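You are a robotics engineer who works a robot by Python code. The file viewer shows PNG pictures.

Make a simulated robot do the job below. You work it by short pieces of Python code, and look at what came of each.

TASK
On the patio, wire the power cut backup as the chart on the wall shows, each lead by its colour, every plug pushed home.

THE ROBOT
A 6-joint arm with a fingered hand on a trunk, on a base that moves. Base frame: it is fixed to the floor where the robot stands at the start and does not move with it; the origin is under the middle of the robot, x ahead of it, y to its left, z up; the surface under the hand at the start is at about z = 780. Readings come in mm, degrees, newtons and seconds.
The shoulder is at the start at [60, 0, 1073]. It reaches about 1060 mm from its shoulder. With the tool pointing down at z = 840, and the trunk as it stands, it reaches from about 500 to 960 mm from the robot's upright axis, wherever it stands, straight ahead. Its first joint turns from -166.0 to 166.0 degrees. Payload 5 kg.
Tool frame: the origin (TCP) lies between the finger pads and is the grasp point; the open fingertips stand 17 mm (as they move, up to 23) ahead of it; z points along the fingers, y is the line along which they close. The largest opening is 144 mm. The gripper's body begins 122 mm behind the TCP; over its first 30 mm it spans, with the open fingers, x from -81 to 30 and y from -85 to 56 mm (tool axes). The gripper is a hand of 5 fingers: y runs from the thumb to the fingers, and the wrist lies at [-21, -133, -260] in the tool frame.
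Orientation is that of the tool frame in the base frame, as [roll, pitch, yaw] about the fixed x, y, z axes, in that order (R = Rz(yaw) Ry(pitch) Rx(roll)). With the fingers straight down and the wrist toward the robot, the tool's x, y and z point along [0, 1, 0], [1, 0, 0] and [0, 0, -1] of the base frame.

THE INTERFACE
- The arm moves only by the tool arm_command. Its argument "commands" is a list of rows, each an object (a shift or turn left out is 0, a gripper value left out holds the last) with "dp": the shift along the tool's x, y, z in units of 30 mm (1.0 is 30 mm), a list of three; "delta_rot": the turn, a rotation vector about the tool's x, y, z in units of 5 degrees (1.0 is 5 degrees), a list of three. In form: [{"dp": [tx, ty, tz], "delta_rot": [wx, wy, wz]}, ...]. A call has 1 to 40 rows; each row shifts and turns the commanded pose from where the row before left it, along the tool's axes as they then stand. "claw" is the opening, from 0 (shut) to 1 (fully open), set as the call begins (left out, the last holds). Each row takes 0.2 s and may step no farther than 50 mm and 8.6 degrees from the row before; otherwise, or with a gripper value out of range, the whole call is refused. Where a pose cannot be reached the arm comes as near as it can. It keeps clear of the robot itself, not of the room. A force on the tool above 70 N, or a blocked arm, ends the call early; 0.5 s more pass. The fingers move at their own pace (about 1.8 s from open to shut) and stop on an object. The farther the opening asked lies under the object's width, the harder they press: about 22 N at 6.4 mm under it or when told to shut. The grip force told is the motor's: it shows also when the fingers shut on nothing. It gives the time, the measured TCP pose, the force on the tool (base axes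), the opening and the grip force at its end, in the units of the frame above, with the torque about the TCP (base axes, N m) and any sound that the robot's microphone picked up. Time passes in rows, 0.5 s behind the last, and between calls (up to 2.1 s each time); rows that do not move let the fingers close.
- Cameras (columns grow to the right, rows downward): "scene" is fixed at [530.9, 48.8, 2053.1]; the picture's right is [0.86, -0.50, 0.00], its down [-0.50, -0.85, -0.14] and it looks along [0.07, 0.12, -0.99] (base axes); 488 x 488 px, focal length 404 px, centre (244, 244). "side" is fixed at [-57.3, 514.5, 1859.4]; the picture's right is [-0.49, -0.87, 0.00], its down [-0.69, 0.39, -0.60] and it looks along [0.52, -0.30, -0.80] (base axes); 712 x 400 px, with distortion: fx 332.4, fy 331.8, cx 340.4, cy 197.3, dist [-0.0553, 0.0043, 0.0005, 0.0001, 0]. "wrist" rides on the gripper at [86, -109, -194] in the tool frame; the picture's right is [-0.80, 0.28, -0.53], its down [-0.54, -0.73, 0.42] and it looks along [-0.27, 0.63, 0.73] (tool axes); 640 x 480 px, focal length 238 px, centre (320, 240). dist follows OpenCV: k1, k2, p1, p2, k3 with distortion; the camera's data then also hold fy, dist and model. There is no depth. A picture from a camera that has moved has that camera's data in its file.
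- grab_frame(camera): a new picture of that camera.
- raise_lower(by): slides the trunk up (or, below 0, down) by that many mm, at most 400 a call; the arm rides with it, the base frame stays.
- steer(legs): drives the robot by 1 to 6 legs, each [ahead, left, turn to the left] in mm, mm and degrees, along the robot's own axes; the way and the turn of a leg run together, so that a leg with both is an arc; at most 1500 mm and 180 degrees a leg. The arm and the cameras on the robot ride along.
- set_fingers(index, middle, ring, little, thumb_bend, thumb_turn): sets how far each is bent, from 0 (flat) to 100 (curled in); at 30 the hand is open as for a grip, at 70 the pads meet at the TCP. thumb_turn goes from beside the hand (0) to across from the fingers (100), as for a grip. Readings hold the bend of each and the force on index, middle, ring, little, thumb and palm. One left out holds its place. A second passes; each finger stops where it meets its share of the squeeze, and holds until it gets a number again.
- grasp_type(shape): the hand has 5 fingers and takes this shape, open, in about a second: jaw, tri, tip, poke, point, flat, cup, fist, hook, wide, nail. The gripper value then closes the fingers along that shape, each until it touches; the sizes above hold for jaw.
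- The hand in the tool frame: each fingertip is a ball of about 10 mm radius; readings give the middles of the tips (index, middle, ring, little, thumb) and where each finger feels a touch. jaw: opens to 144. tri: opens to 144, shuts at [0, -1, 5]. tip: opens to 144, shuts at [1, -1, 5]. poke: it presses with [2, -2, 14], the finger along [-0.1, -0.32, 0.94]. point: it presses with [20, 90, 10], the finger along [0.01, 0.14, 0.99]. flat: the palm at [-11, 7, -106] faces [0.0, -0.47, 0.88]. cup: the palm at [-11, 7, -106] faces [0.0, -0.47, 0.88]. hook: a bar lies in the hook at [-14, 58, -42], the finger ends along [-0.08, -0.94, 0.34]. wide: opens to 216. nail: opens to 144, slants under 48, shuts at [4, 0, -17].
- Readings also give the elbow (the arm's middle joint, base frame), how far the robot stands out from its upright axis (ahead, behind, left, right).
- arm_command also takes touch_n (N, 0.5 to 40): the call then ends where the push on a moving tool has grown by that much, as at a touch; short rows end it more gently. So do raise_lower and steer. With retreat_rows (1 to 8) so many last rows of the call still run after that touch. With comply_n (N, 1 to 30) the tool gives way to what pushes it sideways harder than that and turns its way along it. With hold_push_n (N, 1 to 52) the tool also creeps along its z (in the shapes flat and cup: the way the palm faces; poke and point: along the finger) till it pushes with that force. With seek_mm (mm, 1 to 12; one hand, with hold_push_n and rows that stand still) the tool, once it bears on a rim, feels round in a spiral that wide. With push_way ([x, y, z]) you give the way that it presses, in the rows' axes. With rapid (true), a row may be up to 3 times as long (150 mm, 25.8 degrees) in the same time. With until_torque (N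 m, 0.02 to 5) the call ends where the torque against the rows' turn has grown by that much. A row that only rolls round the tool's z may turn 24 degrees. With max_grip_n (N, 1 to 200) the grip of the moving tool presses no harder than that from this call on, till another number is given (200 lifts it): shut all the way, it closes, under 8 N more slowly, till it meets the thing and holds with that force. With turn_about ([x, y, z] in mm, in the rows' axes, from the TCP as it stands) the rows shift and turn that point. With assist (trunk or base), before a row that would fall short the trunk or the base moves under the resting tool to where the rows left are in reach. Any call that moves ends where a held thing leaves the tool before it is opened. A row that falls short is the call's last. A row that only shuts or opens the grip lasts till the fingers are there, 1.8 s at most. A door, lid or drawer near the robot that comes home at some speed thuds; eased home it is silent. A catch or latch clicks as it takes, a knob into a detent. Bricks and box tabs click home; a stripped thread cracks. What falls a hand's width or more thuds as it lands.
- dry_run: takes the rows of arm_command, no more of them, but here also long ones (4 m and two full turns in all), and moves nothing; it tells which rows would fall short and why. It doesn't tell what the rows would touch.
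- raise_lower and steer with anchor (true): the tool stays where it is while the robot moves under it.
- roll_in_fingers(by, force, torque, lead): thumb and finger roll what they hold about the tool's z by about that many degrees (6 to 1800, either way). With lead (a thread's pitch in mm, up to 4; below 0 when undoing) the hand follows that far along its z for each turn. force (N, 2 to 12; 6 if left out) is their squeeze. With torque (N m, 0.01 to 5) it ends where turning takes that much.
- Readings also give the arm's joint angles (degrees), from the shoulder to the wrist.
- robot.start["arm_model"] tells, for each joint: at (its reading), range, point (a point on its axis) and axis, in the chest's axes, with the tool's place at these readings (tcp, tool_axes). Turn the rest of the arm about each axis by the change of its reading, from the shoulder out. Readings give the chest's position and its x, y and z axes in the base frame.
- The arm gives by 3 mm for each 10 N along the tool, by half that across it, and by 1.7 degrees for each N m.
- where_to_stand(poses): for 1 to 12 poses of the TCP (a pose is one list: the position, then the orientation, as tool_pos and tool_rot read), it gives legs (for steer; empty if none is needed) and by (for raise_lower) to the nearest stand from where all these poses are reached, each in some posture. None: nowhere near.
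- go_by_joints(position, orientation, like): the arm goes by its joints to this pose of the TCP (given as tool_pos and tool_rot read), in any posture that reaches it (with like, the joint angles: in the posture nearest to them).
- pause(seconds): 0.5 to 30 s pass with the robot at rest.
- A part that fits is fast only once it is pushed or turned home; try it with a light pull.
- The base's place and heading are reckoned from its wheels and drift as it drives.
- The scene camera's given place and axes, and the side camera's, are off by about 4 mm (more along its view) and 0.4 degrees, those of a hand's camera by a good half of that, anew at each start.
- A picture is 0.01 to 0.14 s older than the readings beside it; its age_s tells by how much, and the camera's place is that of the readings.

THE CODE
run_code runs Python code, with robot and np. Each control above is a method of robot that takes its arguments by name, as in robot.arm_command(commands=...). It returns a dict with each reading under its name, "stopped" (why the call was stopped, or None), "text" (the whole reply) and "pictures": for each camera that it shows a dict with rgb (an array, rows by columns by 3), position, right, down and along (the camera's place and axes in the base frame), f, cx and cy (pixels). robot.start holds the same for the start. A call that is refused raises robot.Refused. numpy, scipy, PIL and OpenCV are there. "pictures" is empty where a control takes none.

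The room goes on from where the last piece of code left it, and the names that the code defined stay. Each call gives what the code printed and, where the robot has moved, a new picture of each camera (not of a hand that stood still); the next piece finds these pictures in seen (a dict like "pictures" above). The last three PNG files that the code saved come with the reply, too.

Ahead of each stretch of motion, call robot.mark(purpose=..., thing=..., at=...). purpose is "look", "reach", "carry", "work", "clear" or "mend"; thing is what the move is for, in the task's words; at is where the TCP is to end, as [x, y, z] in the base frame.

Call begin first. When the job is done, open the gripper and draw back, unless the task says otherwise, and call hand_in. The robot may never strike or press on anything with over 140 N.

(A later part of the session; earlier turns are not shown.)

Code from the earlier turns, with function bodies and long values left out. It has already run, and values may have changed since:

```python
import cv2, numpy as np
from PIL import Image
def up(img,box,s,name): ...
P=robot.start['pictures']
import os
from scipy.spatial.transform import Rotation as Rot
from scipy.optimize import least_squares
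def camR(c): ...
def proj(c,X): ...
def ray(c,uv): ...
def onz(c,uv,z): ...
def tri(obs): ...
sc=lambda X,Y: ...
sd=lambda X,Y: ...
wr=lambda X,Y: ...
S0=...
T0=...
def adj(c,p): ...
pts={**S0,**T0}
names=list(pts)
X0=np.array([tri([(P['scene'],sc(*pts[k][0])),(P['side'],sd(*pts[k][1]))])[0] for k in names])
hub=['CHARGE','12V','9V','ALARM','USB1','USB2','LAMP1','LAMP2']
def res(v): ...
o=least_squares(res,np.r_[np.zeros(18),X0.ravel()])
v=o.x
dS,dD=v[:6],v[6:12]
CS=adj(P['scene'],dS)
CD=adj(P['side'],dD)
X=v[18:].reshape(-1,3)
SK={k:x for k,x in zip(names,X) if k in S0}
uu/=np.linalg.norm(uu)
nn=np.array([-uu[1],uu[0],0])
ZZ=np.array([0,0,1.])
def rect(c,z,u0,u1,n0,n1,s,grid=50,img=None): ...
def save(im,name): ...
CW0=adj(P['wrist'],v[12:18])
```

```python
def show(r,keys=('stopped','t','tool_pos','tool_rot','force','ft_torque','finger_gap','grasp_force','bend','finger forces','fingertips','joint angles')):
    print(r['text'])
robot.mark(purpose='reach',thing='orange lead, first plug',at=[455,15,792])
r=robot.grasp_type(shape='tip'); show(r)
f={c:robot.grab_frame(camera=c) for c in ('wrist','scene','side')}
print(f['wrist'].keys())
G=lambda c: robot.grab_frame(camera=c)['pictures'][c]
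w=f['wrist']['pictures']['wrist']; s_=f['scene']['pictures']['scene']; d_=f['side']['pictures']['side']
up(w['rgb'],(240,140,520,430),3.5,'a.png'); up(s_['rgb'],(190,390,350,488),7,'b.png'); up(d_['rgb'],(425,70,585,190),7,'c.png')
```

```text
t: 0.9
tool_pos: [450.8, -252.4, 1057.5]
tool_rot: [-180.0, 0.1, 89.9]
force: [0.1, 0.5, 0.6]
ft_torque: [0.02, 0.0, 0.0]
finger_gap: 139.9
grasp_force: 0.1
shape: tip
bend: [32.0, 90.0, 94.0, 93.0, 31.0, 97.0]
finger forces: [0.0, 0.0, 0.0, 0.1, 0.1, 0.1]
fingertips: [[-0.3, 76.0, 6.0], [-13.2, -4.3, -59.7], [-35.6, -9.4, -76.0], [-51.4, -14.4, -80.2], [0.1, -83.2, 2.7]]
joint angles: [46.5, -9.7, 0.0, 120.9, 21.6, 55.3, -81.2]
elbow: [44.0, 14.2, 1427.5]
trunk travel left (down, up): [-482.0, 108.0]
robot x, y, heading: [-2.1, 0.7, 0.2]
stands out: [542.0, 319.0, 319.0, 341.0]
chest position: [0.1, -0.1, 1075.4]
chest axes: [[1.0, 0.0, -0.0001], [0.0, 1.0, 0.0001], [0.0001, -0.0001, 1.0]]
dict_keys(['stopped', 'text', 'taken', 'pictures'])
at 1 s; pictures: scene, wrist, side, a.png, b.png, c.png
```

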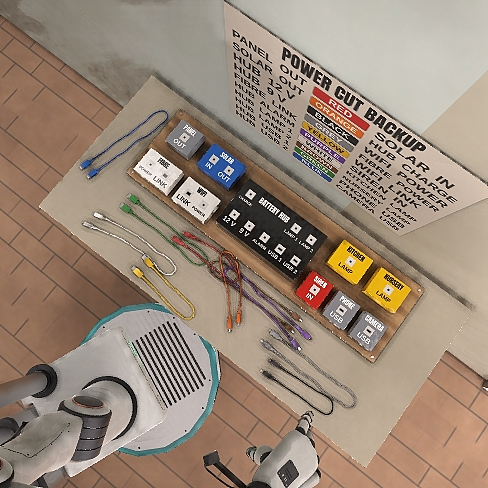

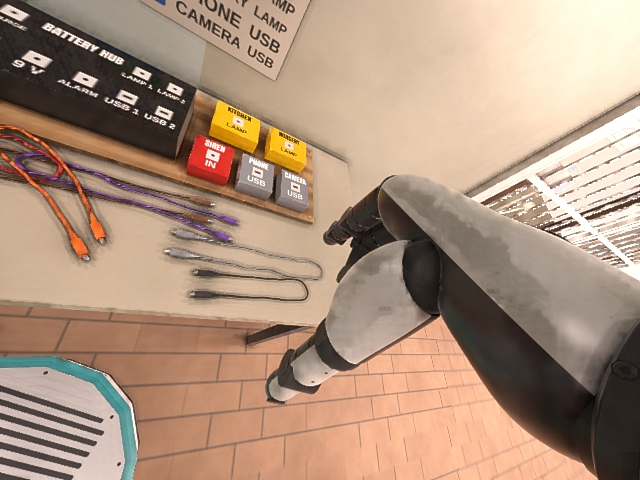

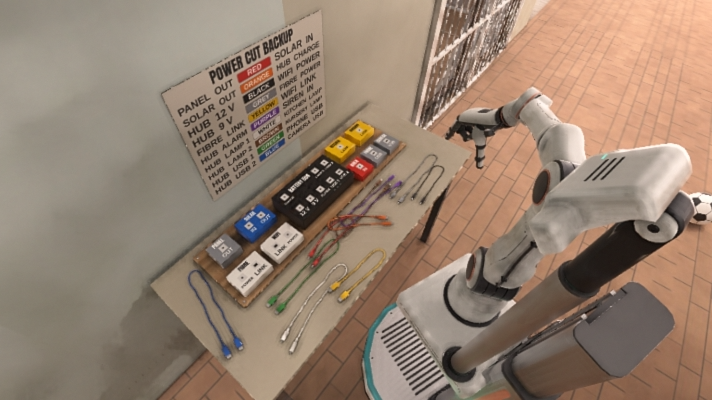

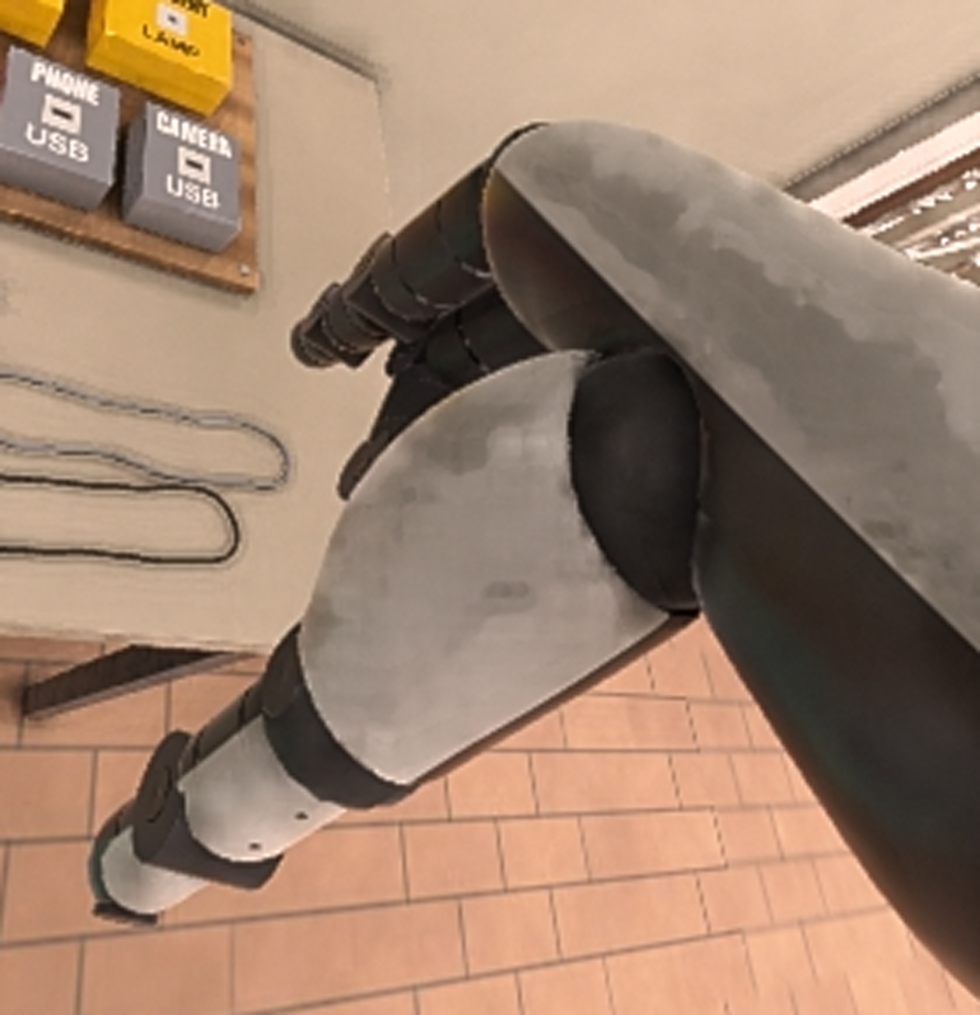

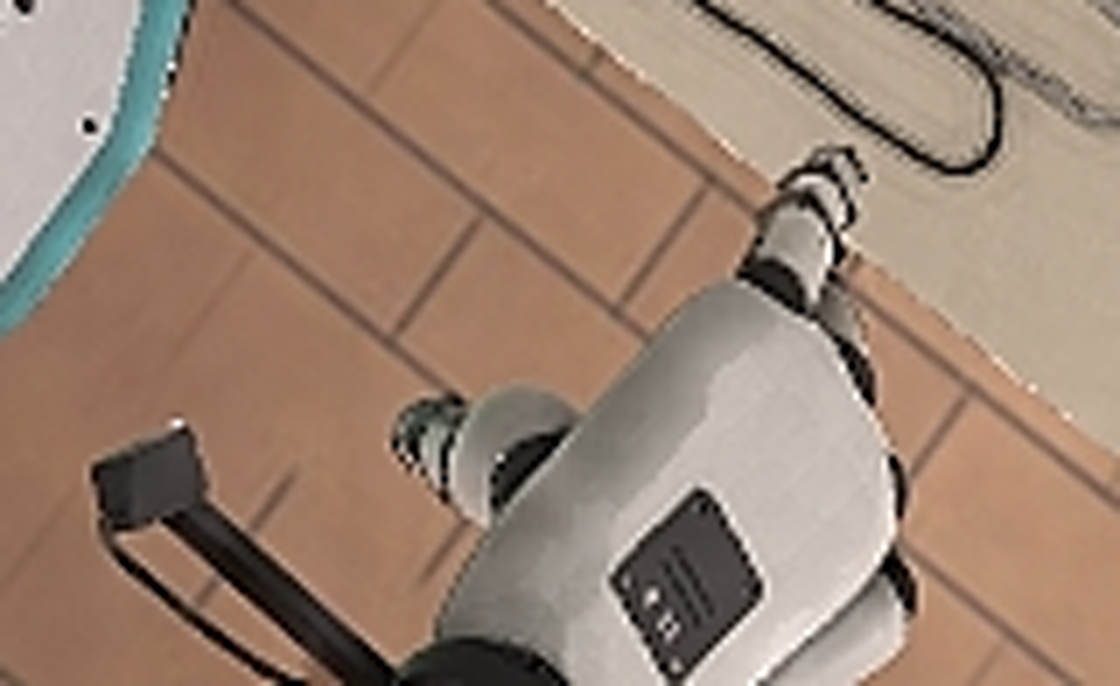

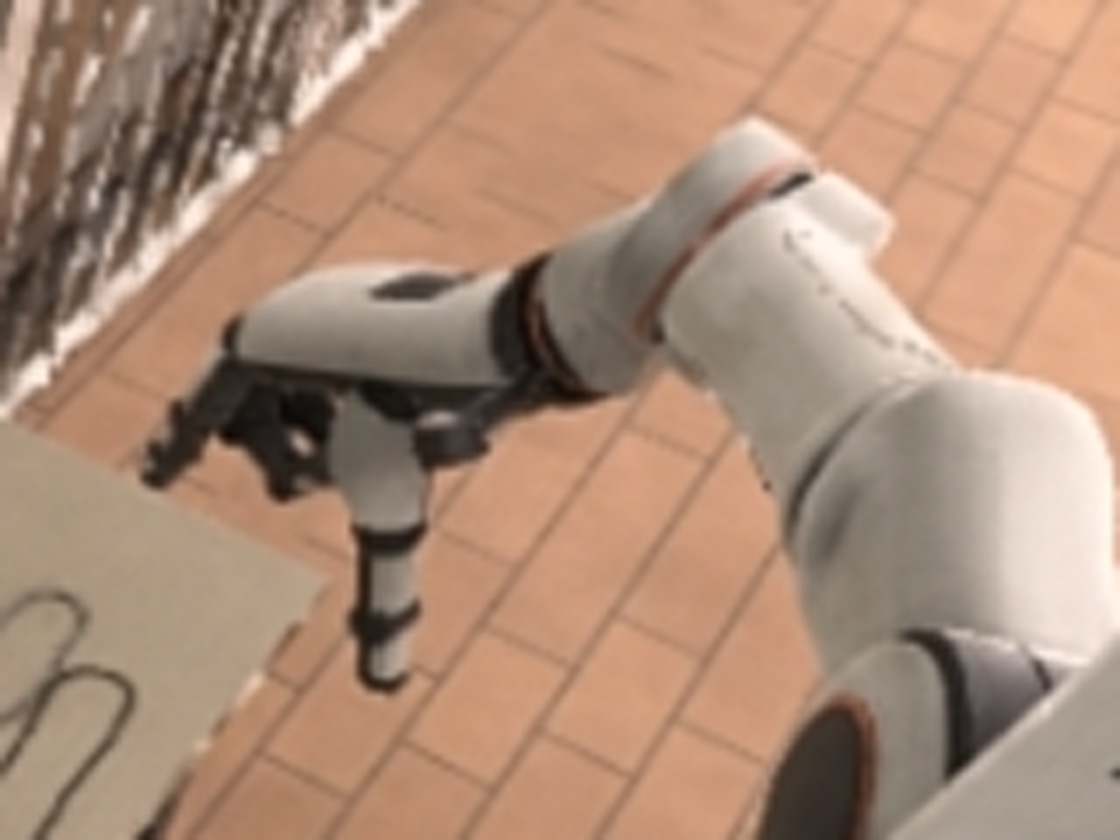

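```python
def RM(rpy): return Rot.from_euler('xyz',rpy,degrees=True).as_matrix()
def RPY(R): return Rot.from_matrix(R).as_euler('xyz',degrees=True)
last=r
def pose(r=None):
    r=r or last; return np.array(r['tool_pos'],float),RM(r['tool_rot'])
p,R=pose()
def to_tool_plane(c,uv,axis,val,p,R):
    o=R.T@(c['position']-p); d=R.T@ray(c,uv); return o+d*(val-o[axis])/d[axis]
for nm,uv,xv in [('idx tip',(152,475),0),('thumb tip',(385,680),0),('curl low',(285,500),-14),('curl pip',(225,440),-14),('curl low r',(285,500),-38)]:
    print(nm,to_tool_plane(CD,(425+uv[0]/7,70+uv[1]/7),0,xv,p,R))
for nm,uv in [('mid pip',(390,368)),('mid dip',(345,495))]:
    print(nm,to_tool_plane(w,(240+uv[0]/3.5,140+uv[1]/3.5),0,-14,p,R))
# camera in tool
for rr,ww in ((robot.start,P['wrist']),(r,w)):
    p,R=pose(rr); print(R.T@(ww['position']-p),(camR(ww)@R).round(4).tolist())
AM=robot.start['arm_model']; JI=[0,1,3,4,5,6]
Q0=np.array(AM['at']);AX=np.array(AM['axis'],float);PT=np.array(AM['point'],float);RG=np.array(AM['range'])
for i in JI: AX[i]/=np.linalg.norm(AX[i])
TA=np.array(AM['tool_axes']).T; 
def rod(a,t):
    K=np.array([[0,-a[2],a[1]],[a[2],0,-a[0]],[-a[1],a[0],0]]);return np.eye(3)+np.sin(t)*K+(1-np.cos(t))*K@K
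def fk(q,chest=None,full=False):
    Rr=np.eye(3);t=np.array(last['chest position'] if chest is None else chest,float)
    if chest is None: Rr=np.array(last['chest axes'],float).T
    ps=[];ax=[]
    for i in JI:
        ps.append(Rr@PT[i]+t);ax.append(Rr@AX[i])
        Ri=rod(AX[i],np.radians(q[i]-Q0[i])); t=t+Rr@(PT[i]-Ri@PT[i]);Rr=Rr@Ri
    pp=Rr@np.array(AM['tcp'])+t; RR=Rr@TA
    return (pp,RR,np.array(ps),np.array(ax)) if full else (pp,RR)
def ik(p,R,q0,chest=None,it=60):
    q=np.array(q0,float)
    for _ in range(it):
        pp,RR,ps,ax=fk(q,chest,True)
        e=np.r_[(p-pp)/300,Rot.from_matrix(R@RR.T).as_rotvec()]
        if np.linalg.norm(e)<1e-4: return q,True
        J=np.vstack([np.cross(ax,pp-ps).T/300,ax.T])
        dq=np.linalg.solve(J.T@J+1e-4*np.eye(6),J.T@e); m=np.abs(dq).max()
        if m>0.3: dq*=0.3/m
        q[JI]+=np.degrees(dq)
    return q,False
def wrap(q): return (np.array(q)+180)%360-180
def allik(p,R,chest=None):
    out=[]
    wp=p+R@np.array([-21,-133,-260.]); j1=-np.degrees(np.arctan2(wp[1],wp[0]-60))
    for j5 in (-120,0,120):
        for j6 in (-70,70):
            for j7 in (-90,90):
                q,ok=ik(p,R,[j1,20,0,80,j5,j6,j7],chest); q=wrap(q)
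                if ok and q[3]>0 and abs(q[0]-j1)<30 and not any(np.abs(q-o).max()<1 for o in out): out.append(q)
    return out
def margin(q): return min(min(q[i]-RG[i][0],RG[i][1]-q[i]) for i in JI)
UN=lambda u,n,z: u*uu+n*nn+z*ZZ
toUN=lambda X: np.array([np.dot(X,uu),np.dot(X,nn),np.asarray(X)[...,2]]).T
dirv=lambda ang: np.cos(np.radians(ang))*uu+np.sin(np.radians(ang))*nn   # 0: right, 90: wall
def Rpitch(ang,t):  # fingers lean t degrees from straight down towards heading ang; index side leads
    d=dirv(ang);t=np.radians(t); z=-np.cos(t)*ZZ+np.sin(t)*d; x=np.cos(t)*d+np.sin(t)*ZZ
    return np.c_[x,np.cross(z,x),z]
print(fk(r['joint angles'])[0],r['tool_pos'])
a=35
def Rins(ang,a):
    d=dirv(ang);t=np.radians(a); z=np.cos(t)*d-np.sin(t)*ZZ; x=-np.sin(t)*d-np.cos(t)*ZZ
    return np.c_[x,np.cross(z,x),z]
for nm,(u,n,ang) in {'orA':(150,433,-52),'orB':(159,465,-58),'red':(-125,572,190),'redF':(-145,537,180),'white':(-393,445,190),'brown':(296,577,0),'purple':(352,550,0),'black':(330,423,182),'yel':(-175,383,180),'blue':(-543,548,-100),'green':(-340,555,180)}.items():
    print(nm,[ (q[JI].round().tolist()) for q in allik(UN(u,n,795),Rpitch(ang,a))])
for k in ('PANEL','SOLOUT','CHARGE','LAMP1','NURSERY','FPOW','12V','CAMERA'):
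    for ang in (30,90,150): print(k,ang,[ (q[JI].round().tolist()) for q in allik(SK[k]+25*ZZ,Rins(ang,a))])
```

```text
idx tip [ 0.   81.79 13.08]
thumb tip [  0.   -85.9    8.14]
curl low [-14.    11.72 -21.01]
curl pip [-14.    56.83 -24.35]
curl low r [-38.    27.75   3.08]
mid pip [-14.    61.44 -19.21]
mid dip [-14.    15.67 -13.44]
[  86.2 -109.6 -195.5] [[-0.7958, 0.2832, -0.5354], [-0.5426, -0.7261, 0.4224], [-0.2691, 0.6266, 0.7314]]
[  86.77 -108.35 -194.45] [[-0.796, 0.2833, -0.5349], [-0.5427, -0.7256, 0.4231], [-0.2682, 0.6272, 0.7313]]
[ 452.13 -251.97 1057.19] [450.8, -252.4, 1057.5]
orA [[-9.0, 50.0, 87.0, -142.0, -112.0, 88.0], [-9.0, 50.0, 87.0, -35.0, 112.0, -166.0]]
orB [[-7.0, 55.0, 77.0, -135.0, -119.0, 94.0], [-7.0, 55.0, 77.0, -36.0, 119.0, -166.0]]
red [[-16.0, 31.0, 125.0, -64.0, -45.0, 92.0], [-16.0, 31.0, 125.0, 93.0, 45.0, -112.0]]
redF [[-22.0, 26.0, 137.0, -39.0, -42.0, 78.0], [-22.0, 26.0, 137.0, 119.0, 42.0, -124.0]]
white [[-60.0, 27.0, 134.0, -4.0, -35.0, 64.0], [-60.0, 27.0, 134.0, 158.0, 35.0, -134.0]]
brown [[-12.0, 58.0, 71.0, -179.0, -108.0, 50.0], [-12.0, 58.0, 71.0, -68.0, 108.0, 160.0]]
purple [[-7.0, 56.0, 75.0, 175.0, -103.0, 45.0], [-7.0, 56.0, 75.0, -69.0, 103.0, 161.0]]
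black [[42.0, 42.0, 102.0, -104.0, -75.0, 109.0], [42.0, 42.0, 102.0, 34.0, 75.0, -113.0]]
yel [[-31.0, 16.0, 161.0, -15.0, -54.0, 66.0], [-31.0, 16.0, 161.0, 136.0, 54.0, -143.0]]
blue [[-54.0, 79.0, 32.0, -103.0, -86.0, 152.0], [-54.0, 79.0, 32.0, 27.0, 86.0, -79.0]]
green [[-50.0, 31.0, 126.0, -8.0, -30.0, 65.0], [-50.0, 31.0, 126.0, 156.0, 30.0, -130.0]]
PANEL 30 [[-62.0, 62.0, 59.0, 117.0, -58.0, -123.0], [-62.0, 62.0, 59.0, -95.0, 58.0, 26.0]]
PANEL 90 [[-43.0, 45.0, 91.0, -42.0, -29.0, -24.0], [-43.0, 45.0, 91.0, 123.0, 29.0, 141.0]]
PANEL 150 []
SOLOUT 30 [[-49.0, 47.0, 88.0, 91.0, -46.0, -106.0], [-49.0, 47.0, 88.0, -113.0, 46.0, 50.0]]
SOLOUT 90 [[-25.0, 41.0, 100.0, -55.0, -44.0, -15.0], [-25.0, 41.0, 100.0, 102.0, 44.0, 143.0]]
SOLOUT 150 []
CHARGE 30 [[-40.0, 37.0, 103.0, 75.0, -41.0, -98.0], [-40.0, 37.0, 103.0, -126.0, 41.0, 61.0]]
CHARGE 90 [[-14.0, 36.0, 104.0, -65.0, -52.0, -9.0], [-14.0, 36.0, 104.0, 88.0, 52.0, 144.0]]
CHARGE 150 [[-8.0, 79.0, 24.0, -73.0, -135.0, 49.0], [-8.0, 79.0, 24.0, 6.0, 135.0, 128.0]]
LAMP1 30 [[-21.0, 33.0, 109.0, 42.0, -32.0, -82.0], [-21.0, 33.0, 109.0, -154.0, 32.0, 82.0]]
LAMP1 90 [[3.0, 41.0, 94.0, -78.0, -65.0, 2.0], [3.0, 41.0, 94.0, 67.0, 65.0, 147.0]]
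LAMP1 150 []
NURSERY 30 [[10.0, 51.0, 81.0, -39.0, -22.0, -26.0], [10.0, 51.0, 81.0, 130.0, 22.0, 143.0]]
NURSERY 90 []
NURSERY 150 []
FPOW 30 [[-72.0, 51.0, 81.0, 116.0, -66.0, -105.0], [-72.0, 51.0, 81.0, -100.0, 66.0, 39.0]]
FPOW 90 [[-52.0, 34.0, 114.0, -12.0, -37.0, -45.0], [-52.0, 34.0, 114.0, 149.0, 37.0, 116.0]]
FPOW 150 [[-34.0, 54.0, 76.0, -86.0, -87.0, 11.0], [-34.0, 54.0, 76.0, 43.0, 87.0, 141.0]]
12V 30 [[-43.0, 28.0, 118.0, 73.0, -46.0, -88.0], [-43.0, 28.0, 118.0, -132.0, 46.0, 67.0]]
12V 90 [[-13.0, 27.0, 120.0, -59.0, -54.0, -17.0], [-13.0, 27.0, 120.0, 93.0, 54.0, 134.0]]
12V 150 [[-7.0, 57.0, 65.0, -88.0, -118.0, 22.0], [-7.0, 57.0, 65.0, 12.0, 118.0, 122.0]]
CAMERA 30 [[20.0, 40.0, 103.0, -36.0, -36.0, -29.0], [20.0, 40.0, 103.0, 125.0, 36.0, 133.0]]
CAMERA 90 [[34.0, 69.0, 47.0, -86.0, -102.0, 28.0], [34.0, 69.0, 47.0, 30.0, 102.0, 144.0]]
CAMERA 150 []
at 1 s; pictures: none, as the robot has not moved
```

```python
from scipy.spatial.transform import Slerp
import pickle,time
# rough spheres of the hand in the tool frame (x,y,z,r)
HS=np.array([[0,16,5,10],[0,-16,4,10],[6,35,-25,12],[14,45,-70,14],[15,30,-100,20],[2,-30,-30,13],[5,-42,-80,24],[5,-35,-120,28],
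 [-14,15,-28,11],[-14,50,-32,11],[-38,12,-36,11],[-38,48,-34,11],[-62,45,-56,10],[-62,5,-56,10],[-62,30,-95,20],[-55,-10,-130,27],[-21,-55,-160,42],[-21,-91,-204,45],[-21,-133,-260,60],[88,-112,-200,24],[50,-100,-200,15]],float)
BOX=[(-570,740,350,925,780),(-418,568,606,888,795),(-82,228,652,826,858),(-380,-112,765,856,834),(-395,-110,622,718,828),(250,530,622,718,828),(265,522,760,856,834)]
def clear(p,R,q=None,skip=0):
    C=toUN(p+HS[skip:,:3]@R.T); rr=HS[skip:,3]
    if q is not None:
        _,_,ps,_=fk(q,None,True); A=toUN(np.array([ps[2]+(ps[4]-ps[2])*t for t in np.linspace(0,.85,6)]))
        C=np.vstack([C,A]); rr=np.r_[rr,[70]*6]
    best=(925-C[:,1]-rr); 
    for u0,u1,n0,n1,z in BOX:
        dd=np.c_[np.maximum(np.maximum(u0-C[:,0],C[:,0]-u1),0),np.maximum(np.maximum(n0-C[:,1],C[:,1]-n1),0),np.maximum(C[:,2]-z,0)]
        best=np.minimum(best,np.linalg.norm(dd,axis=1)-rr)
    return round(float(best.min()),1),int(best.argmin())+skip
def path(wps,step=30,ang=7.5,start=None,smooth=2,ease=True):
    p0,R0=start or pose(); ps=[p0];Rs=[R0]
    for p1,R1 in wps:
        p1=np.array(p1,float); R1=Rs[-1] if R1 is None else R1
        rv=Rot.from_matrix(Rs[-1].T@R1).as_rotvec(); pa,Ra=ps[-1],Rs[-1]
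        n=max(1,int(np.ceil(8*max(np.linalg.norm(p1-pa)/step,np.degrees(np.linalg.norm(rv))/ang))))
        for i in range(1,n+1): ps.append(pa+(p1-pa)*i/n);Rs.append(Ra@Rot.from_rotvec(rv*i/n).as_matrix())
    ps=np.array(ps);Rs=np.array(Rs); k=int(8*smooth)
    if k>1 and len(ps)>8:   # moving mean: rounds the corners, eases both ends
        pad=lambda A:np.concatenate([np.repeat(A[:1],k-1,0),A,np.repeat(A[-1:],k-1,0)])
        A=pad(ps);B=pad(Rs); m=len(A)-k+1
        ps=np.array([A[i:i+k].mean(0) for i in range(m)]); Rs=np.array([Rot.from_matrix(B[i:i+k]).mean().as_matrix() for i in range(m)])
    n=max(1,int(np.ceil((len(ps)-1)/8))); idx=np.round(np.linspace(0,len(ps)-1,n+1)).astype(int)
    return [(ps[i],Rs[i]) for i in idx]
def rows_of(pl):
    return [{'dp':(Ra.T@(pb-pa)/30).tolist(),'delta_rot':(np.degrees(Rot.from_matrix(Ra.T@Rb).as_rotvec())/5).tolist()} for (pa,Ra),(pb,Rb) in zip(pl[:-1],pl[1:])]
def check(pl,q=None,verbose=True,skip=0):
    q=np.array(last['joint angles'] if q is None else q,float); mm=999;cl=(999,0);jump=0;good=True;m6=999
    for p,R in pl:
        q2,ok=ik(p,R,q); jump=max(jump,np.abs(q2-q).max()); q=q2; good&=ok; mm=min(mm,margin(q)); cl=min(cl,clear(p,R,q,skip)); m6=min(m6,abs(q[5]))
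    if verbose: print(f'rows {len(pl)-1} ik {good} margin {mm:.0f} jump {jump:.0f} |j6|min {m6:.0f} clear {cl} end',q[JI].round())
    return good and mm>1,q,cl,jump
LOG=[]
def brief(r):
    p=np.array(r['tool_pos']); extra=[l for l in r['text'].split('\n') if l.split(':')[0] not in ('t','tool_pos','tool_rot','force','ft_torque','finger_gap','grasp_force','shape','bend','finger forces','fingertips','joint angles','elbow','trunk travel left (down, up)','robot x, y, heading','stands out','chest position','chest axes')]
    print(f"t {r['t']} unz {toUN(p)} rot {r['tool_rot']} F(unz) {toUN(np.array(r['force']))} T {r['ft_torque']} gap {r['finger_gap']} grip {r['grasp_force']} ff {r['finger forces']} stop {r['stopped']} {extra}")
def did(r):
    global last; last=r; LOG.append({k:v for k,v in r.items() if k!='pictures'}); brief(r); return r
def cmd(rows,**kw): return did(robot.arm_command(commands=rows,**kw))
def go(wps,step=30,ang=7.5,smooth=2,force=False,**kw):
    pl=path(wps,step,ang,smooth=smooth); ok,q,cl,jump=check(pl)
    assert force or (ok and jump<35),'bad path'
    rows=rows_of(pl)
    for i in range(0,len(rows),40):
        r=cmd(rows[i:i+40],**kw)
        if r['stopped']: break
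    return r
STILL={'dp':[0,0,0],'delta_rot':[0,0,0]}
A_=32
pg=UN(158,467,900);Rg=Rpitch(-58,A_)
qs=[q for q in allik(pg,Rg) if q[5]<0][0]; print(qs)
q0=np.array(last['joint angles'])
for t in np.linspace(0,1,11):
    q=q0+(qs-q0)*t; pp,RR=fk(q); print(round(t,1),toUN(pp),clear(pp,RR,q))
# orange: pick -> CHARGE
pk=UN(158,467,795)
for h in (30,45,60,90):
    check(path([(pk+60*ZZ,Rg),(UN(60,620,960),Rins(90,A_+30)),(SK['CHARGE']+80*ZZ,Rins(h,A_)),(SK['CHARGE']+20*ZZ,None)],start=(pk,Rg)),qs,skip=2)
print(robot.dry_run(commands=[STILL])['text'])
```

```text
[  -6.53   43.62    0.     79.83 -126.97 -130.28   99.91]
0.0 [ 401.11  327.14 1057.19] (262.3, 0)
0.1 [ 488.05  324.3  1048.3 ] (253.0, 0)
0.2 [ 564.09  371.46 1076.4 ] (282.1, 1)
0.3 [ 596.95  470.06 1120.17] (321.1, 0)
0.4 [ 562.34  596.63 1153.03] (282.5, 9)
0.5 [ 458.48  709.43 1152.66] (183.9, 9)
0.6 [ 312.71  765.96 1110.52] (136.1, 11)
0.7 [ 173.78  744.2  1036.89] (155.2, 11)
0.8 [ 91.09 656.31 957.82] (82.4, 1)
0.9 [ 90.13 545.64 904.62] (95.3, 10)
1.0 [158. 467. 900.] (105.8, 0)
rows 24 ik True margin 28 jump 65 |j6|min 11 clear (12.7, 11) end [-41.  38. 103.  74. -45. -96.]
rows 23 ik True margin 28 jump 47 |j6|min 17 clear (12.7, 11) end [-35.  34. 111.  39. -37. -78.]
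rows 22 ik True margin 28 jump 29 |j6|min 25 clear (12.7, 11) end [-28.  32. 114.  -0. -36. -54.]
rows 22 ik True margin 28 jump 14 |j6|min 52 clear (12.7, 11) end [-14.  36. 106. -59. -54. -15.]
every row is in reach
fingertips at the last pose, as now bent (base frame): [[528.0, -252.0, 1050.0], [447.0, -265.0, 1116.0], [442.0, -288.0, 1132.0], [438.0, -304.0, 1136.0], [369.0, -252.0, 1053.0]]
at 1 s; pictures: scene, wrist, side
```

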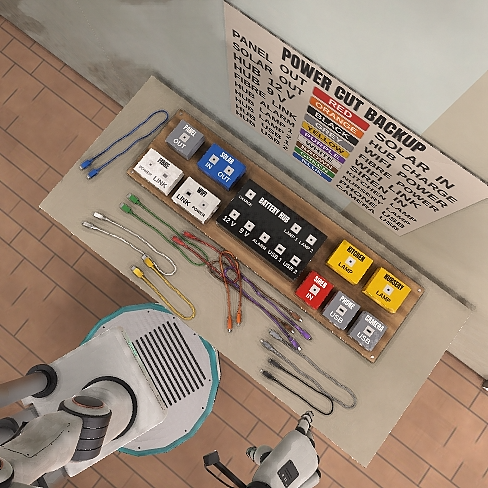

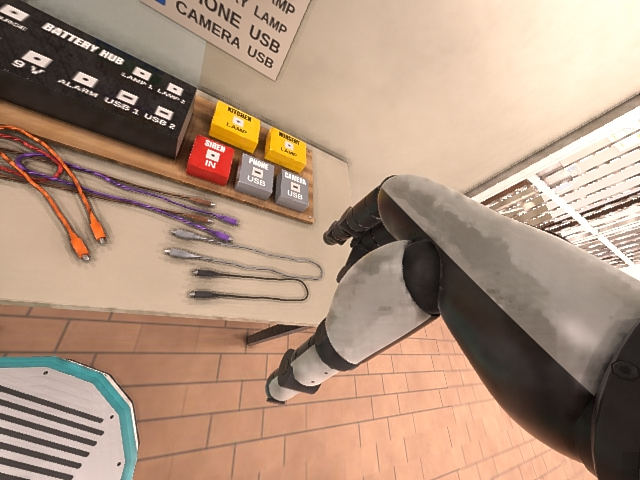

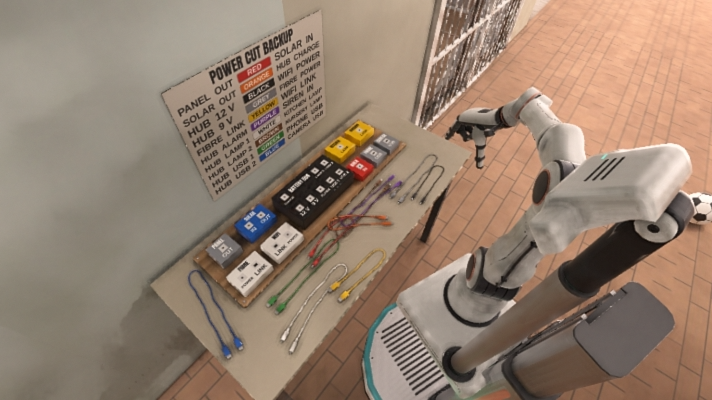

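```python
robot.mark(purpose='reach',thing='orange lead, first plug',at=UN(158,467,795).round().tolist())
try:
    r=did(robot.go_by_joints(position=pg.tolist(),orientation=RPY(Rg).tolist(),like=qs.tolist())); print(r['joint angles'],r['chest position'])
except robot.Refused as e: print('refused',e)
```

```text
t 8.2 unz [157.41 466.87 900.7 ] rot [-180.0, -31.7, -126.5] F(unz) [-0.06  0.13 -0.7 ] T [-0.03, 0.0, 0.02] gap 139.9 grip 0.0 ff [0.1, 0.1, 0.0, 0.1, 0.2, 0.1] stop None []
[-6.4, 43.4, 0.0, 80.2, -127.2, -129.8, 99.5] [0.7, 0.3, 1075.4]
at 8 s; pictures: scene, wrist, side
```

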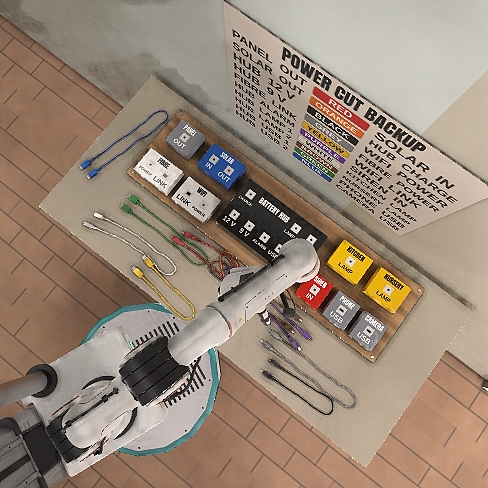

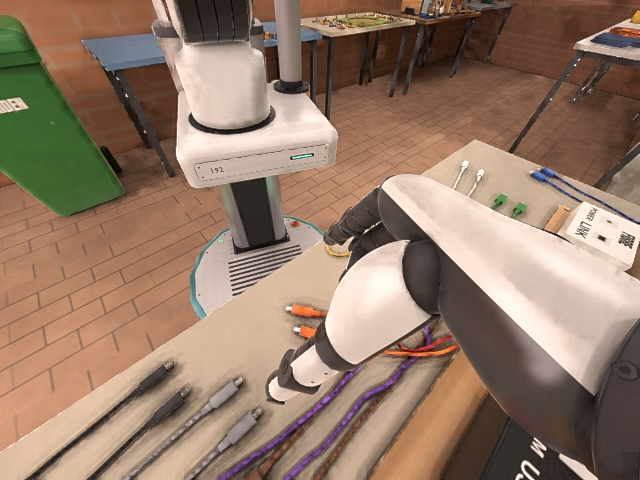

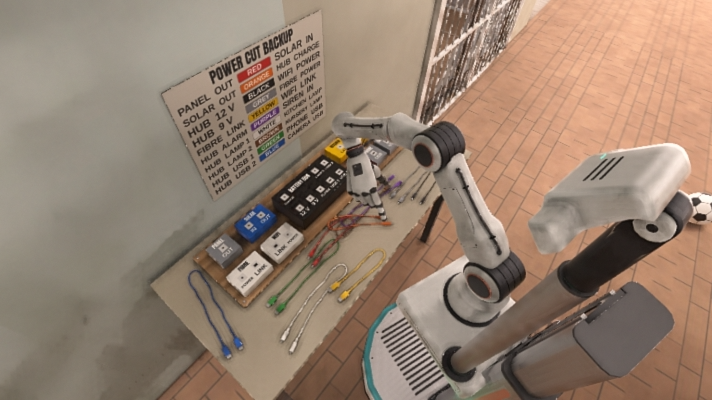

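```python
W1=seen['wrist']; 
VIEWS=[('start',P['wrist']),('or1',W1)]
save(rect(W1,786,110,210,390,490,10,grid=10),'a.png')
up(W1['rgb'],(130,290,350,450),6,'b.png')
save(rect(W1,786,230,400,360,560,6,grid=10),'c.png')
```

```text
at 8 s; pictures: a.png, b.png, c.png
```

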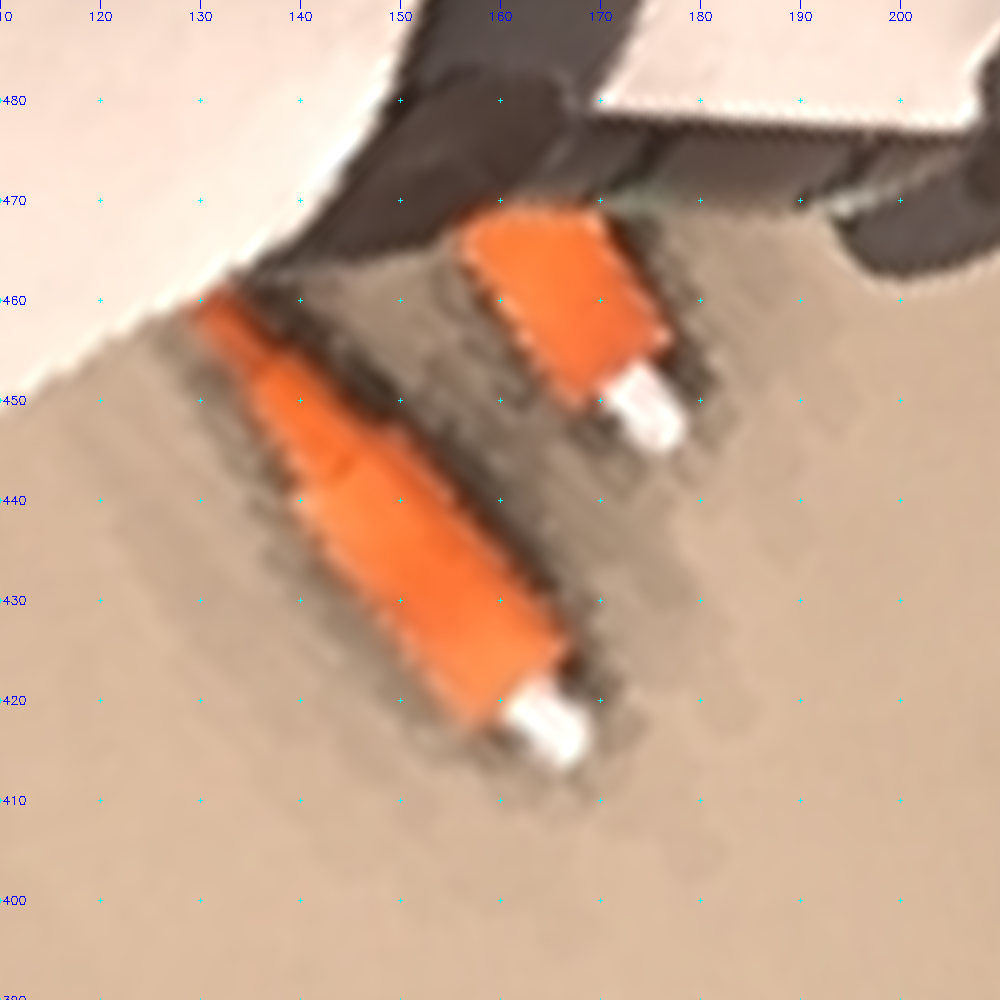

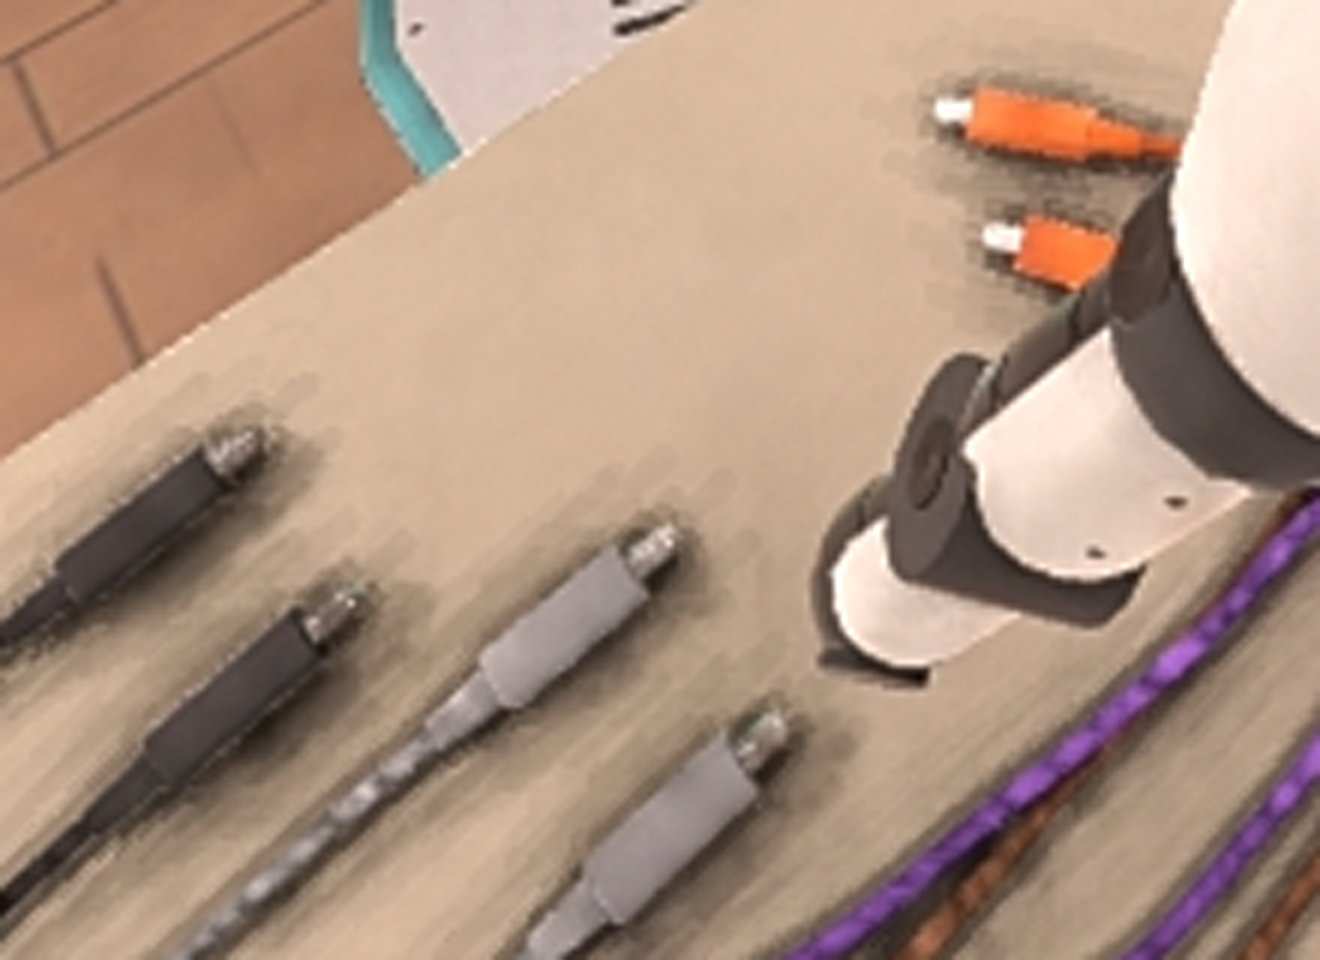

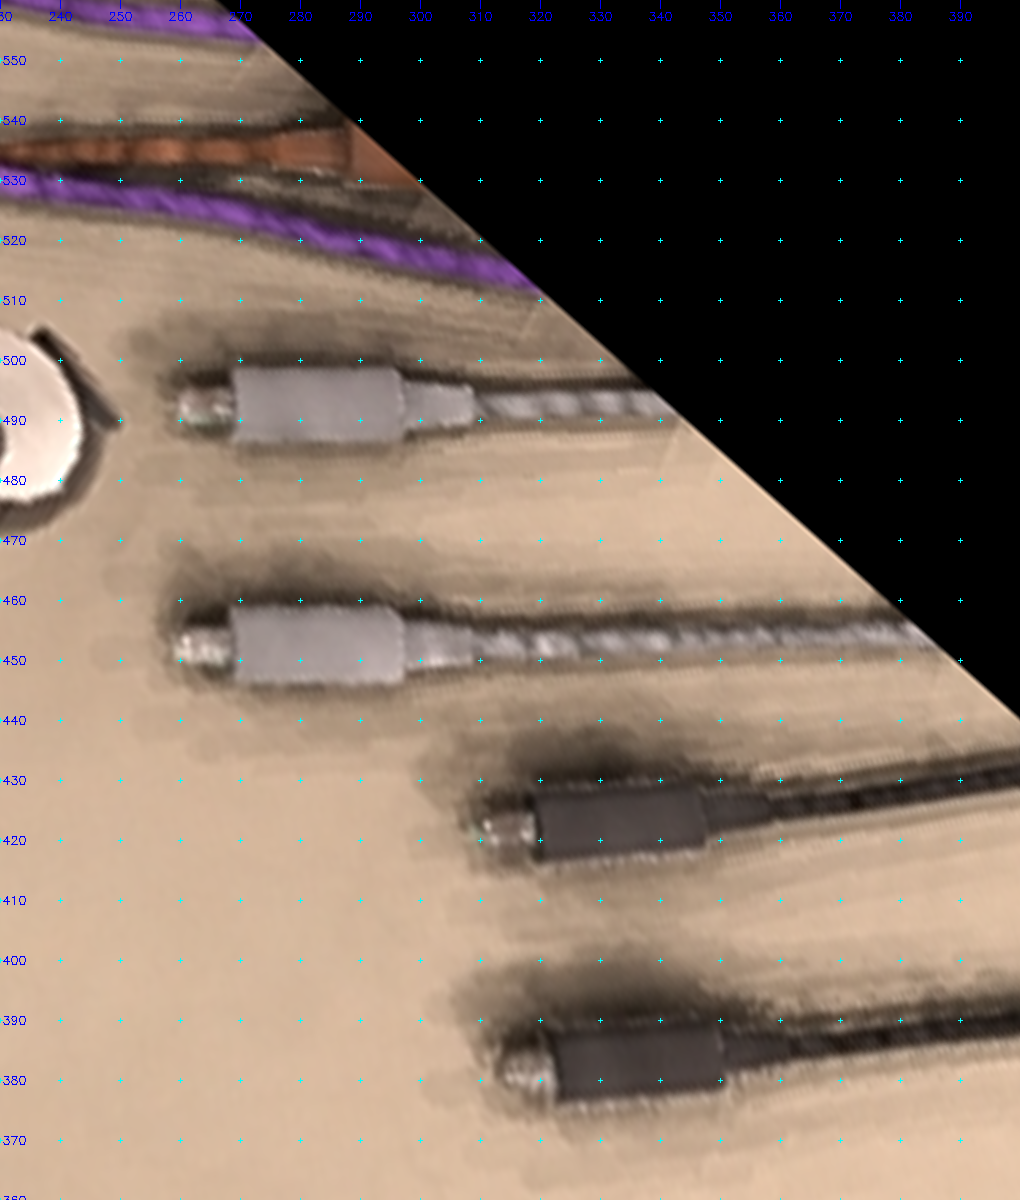

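```python
sh=np.array([169.3,453.7]); ang=-60
gp=UN(sh[0],sh[1],790)-17*dirv(ang)
Rg=Rpitch(ang,A_)
TIP=np.array([0.5,0,4.5])
tgt=gp-Rg@TIP-2*Rg[:,1]
r=go([(tgt+24*ZZ,Rg)],step=16,claw=0.145)
print(r['fingertips'],r['bend'])
def overlay(c,r,box=(260,230,380,340),s=9,pts=()):
    p,R=pose(r); x0,y0,x1,y1=box
    im=cv2.resize(c['rgb'][y0:y1,x0:x1],None,fx=s,fy=s,interpolation=cv2.INTER_CUBIC)
    for i in (0,4):
        X=p+R@np.array(r['fingertips'][i]); uv=proj(c,X); d=(X-c['position'])@c['along']
        cv2.circle(im,tuple(((uv-[x0,y0])*s).astype(int).tolist()),int(10*c['f']/d*s),(0,255,0),1)
    for X in pts: cv2.drawMarker(im,tuple(((proj(c,X)-[x0,y0])*s).astype(int).tolist()),(0,255,255),0,12,1)
    return im
W2=G('wrist'); VIEWS.append(('or2',W2))
save(overlay(W2,r),'a.png'); save(rect(W2,786,110,210,390,490,10,grid=10),'b.png')
```

```text
rows 8 ik True margin 31 jump 2 |j6|min 120 clear (23.3, 0) end [  -6.   52.   78. -133. -120.   94.]
t 10.2 unz [160.78 471.56 817.5 ] rot [-179.8, -32.4, -128.1] F(unz) [ 0.39  0.17 -0.5 ] T [-0.02, 0.0, 0.02] gap 23.9 grip 2.8 ff [0.0, 0.1, 0.1, 0.0, 0.0, 0.0] stop None ["joints allow a turn about the tool's z of: [90.0, -90.0]"]
[[0.8, 18.3, 6.6], [-12.8, -4.8, -67.3], [-36.3, -10.1, -78.7], [-51.1, -11.5, -88.1], [0.9, -24.3, 3.8]] [65.0, 93.0, 95.0, 96.0, 62.0, 100.0]
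at 10 s; pictures: scene, wrist, side, a.png, b.png
```

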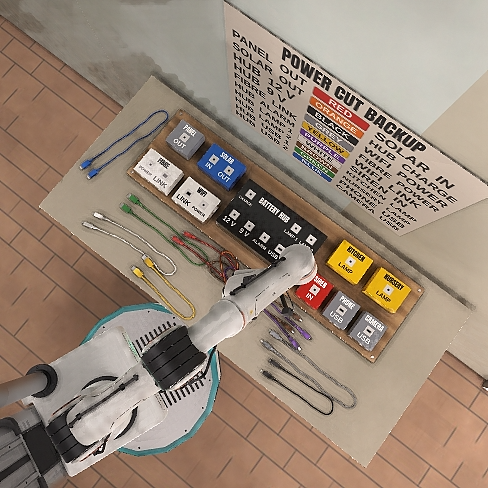

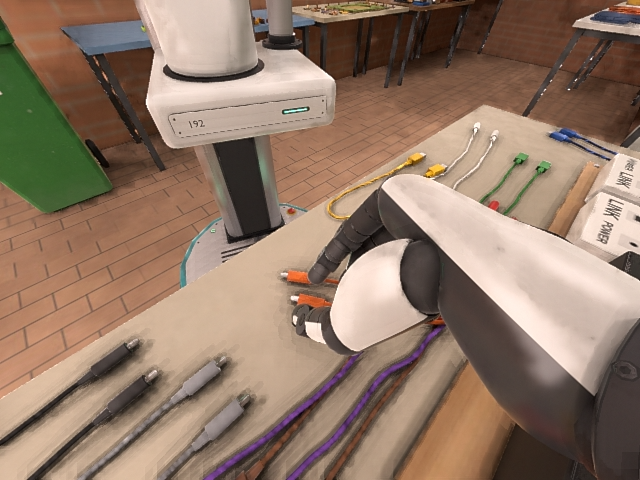

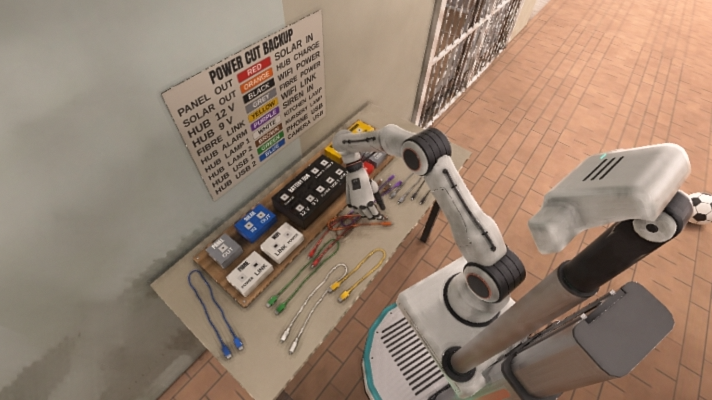

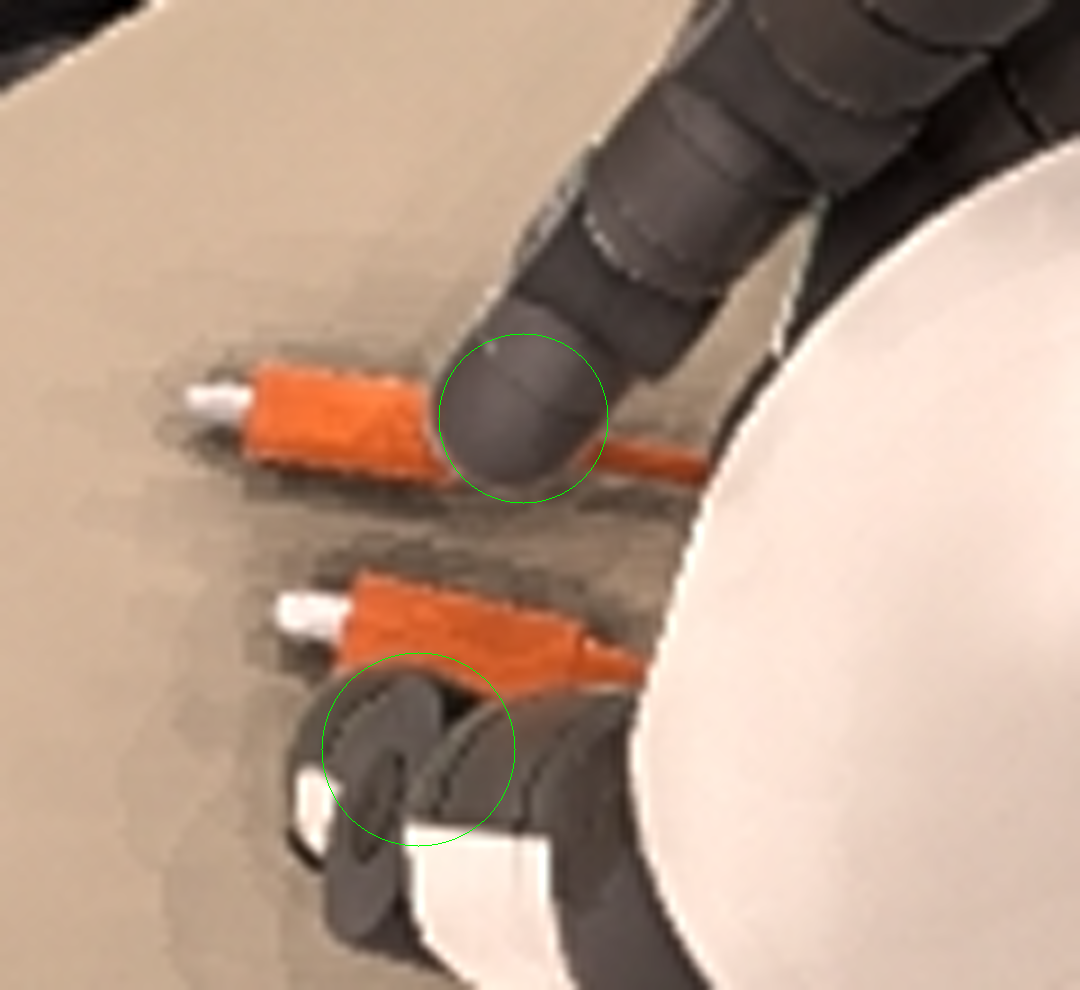

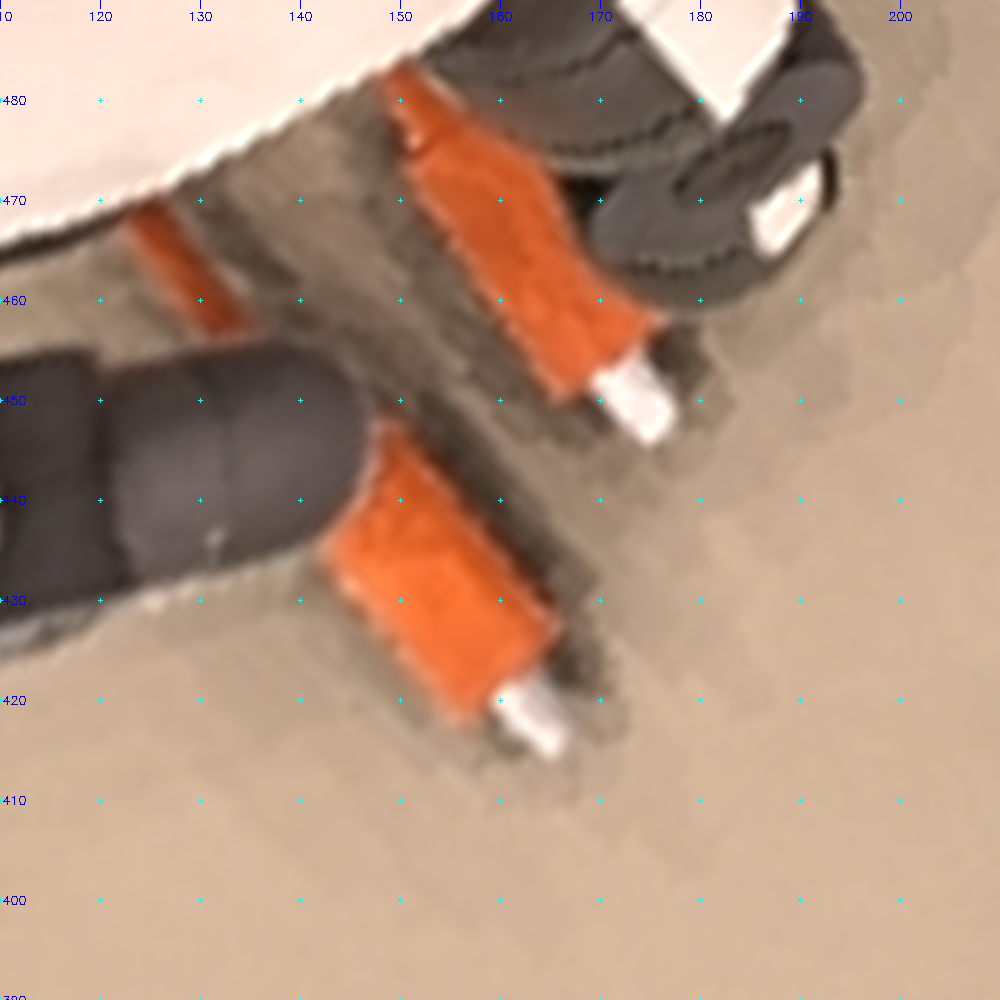

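```python
def shift_rows(steps,R=None):
    R=pose()[1] if R is None else R
    return [{'dp':(R.T@np.array(s,float)/30).tolist(),'delta_rot':[0,0,0]} for s in steps]
def pinch(r=None):
    r=r or last; p,R=pose(r); f=np.array(r['fingertips']); return p+R@((f[0]+f[4])/2)
print(robot.grab_frame(camera='wrist')['text'])
e=gp-1.5*Rg[:,1]-pinch(); e[2]=0; print(toUN(e))
r=cmd(shift_rows([-4.5*ZZ+e/4]*4+[-1.0*ZZ]*11),touch_n=2)
print(r['fingertips'],r['bend'],toUN(pinch()))
W3=G('wrist'); save(overlay(W3,r),'a.png')
```

```text
taken
[-3.05 -0.88  0.  ]
t 11.9 unz [158.39 469.6  798.7 ] rot [-179.8, -32.3, -128.1] F(unz) [ 0.24 -0.74  0.9 ] T [0.03, 0.01, 0.0] gap 20.4 grip 0.1 ff [0.1, 0.0, 0.0, 0.1, 0.1, 0.0] stop stopped in row 6: the force on the tool changed by as much as was asked; the commanded pose now lies on the row's line, as far along as the tool got ["joints allow a turn about the tool's z of: [90.0, -90.0]", "stopped in row 6: the force on the tool changed by as much as was asked; the commanded pose now lies on the row's line, as far along as the tool got"]
[[0.9, 20.3, 6.7], [-12.4, -5.4, -65.9], [-34.4, -11.0, -78.0], [-51.1, -11.8, -86.8], [-0.1, -23.2, 4.0]] [64.0, 93.0, 95.0, 96.0, 64.0, 100.0] [161.27 467.58 794.4 ]
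at 12 s; pictures: scene, wrist, side, a.png
```

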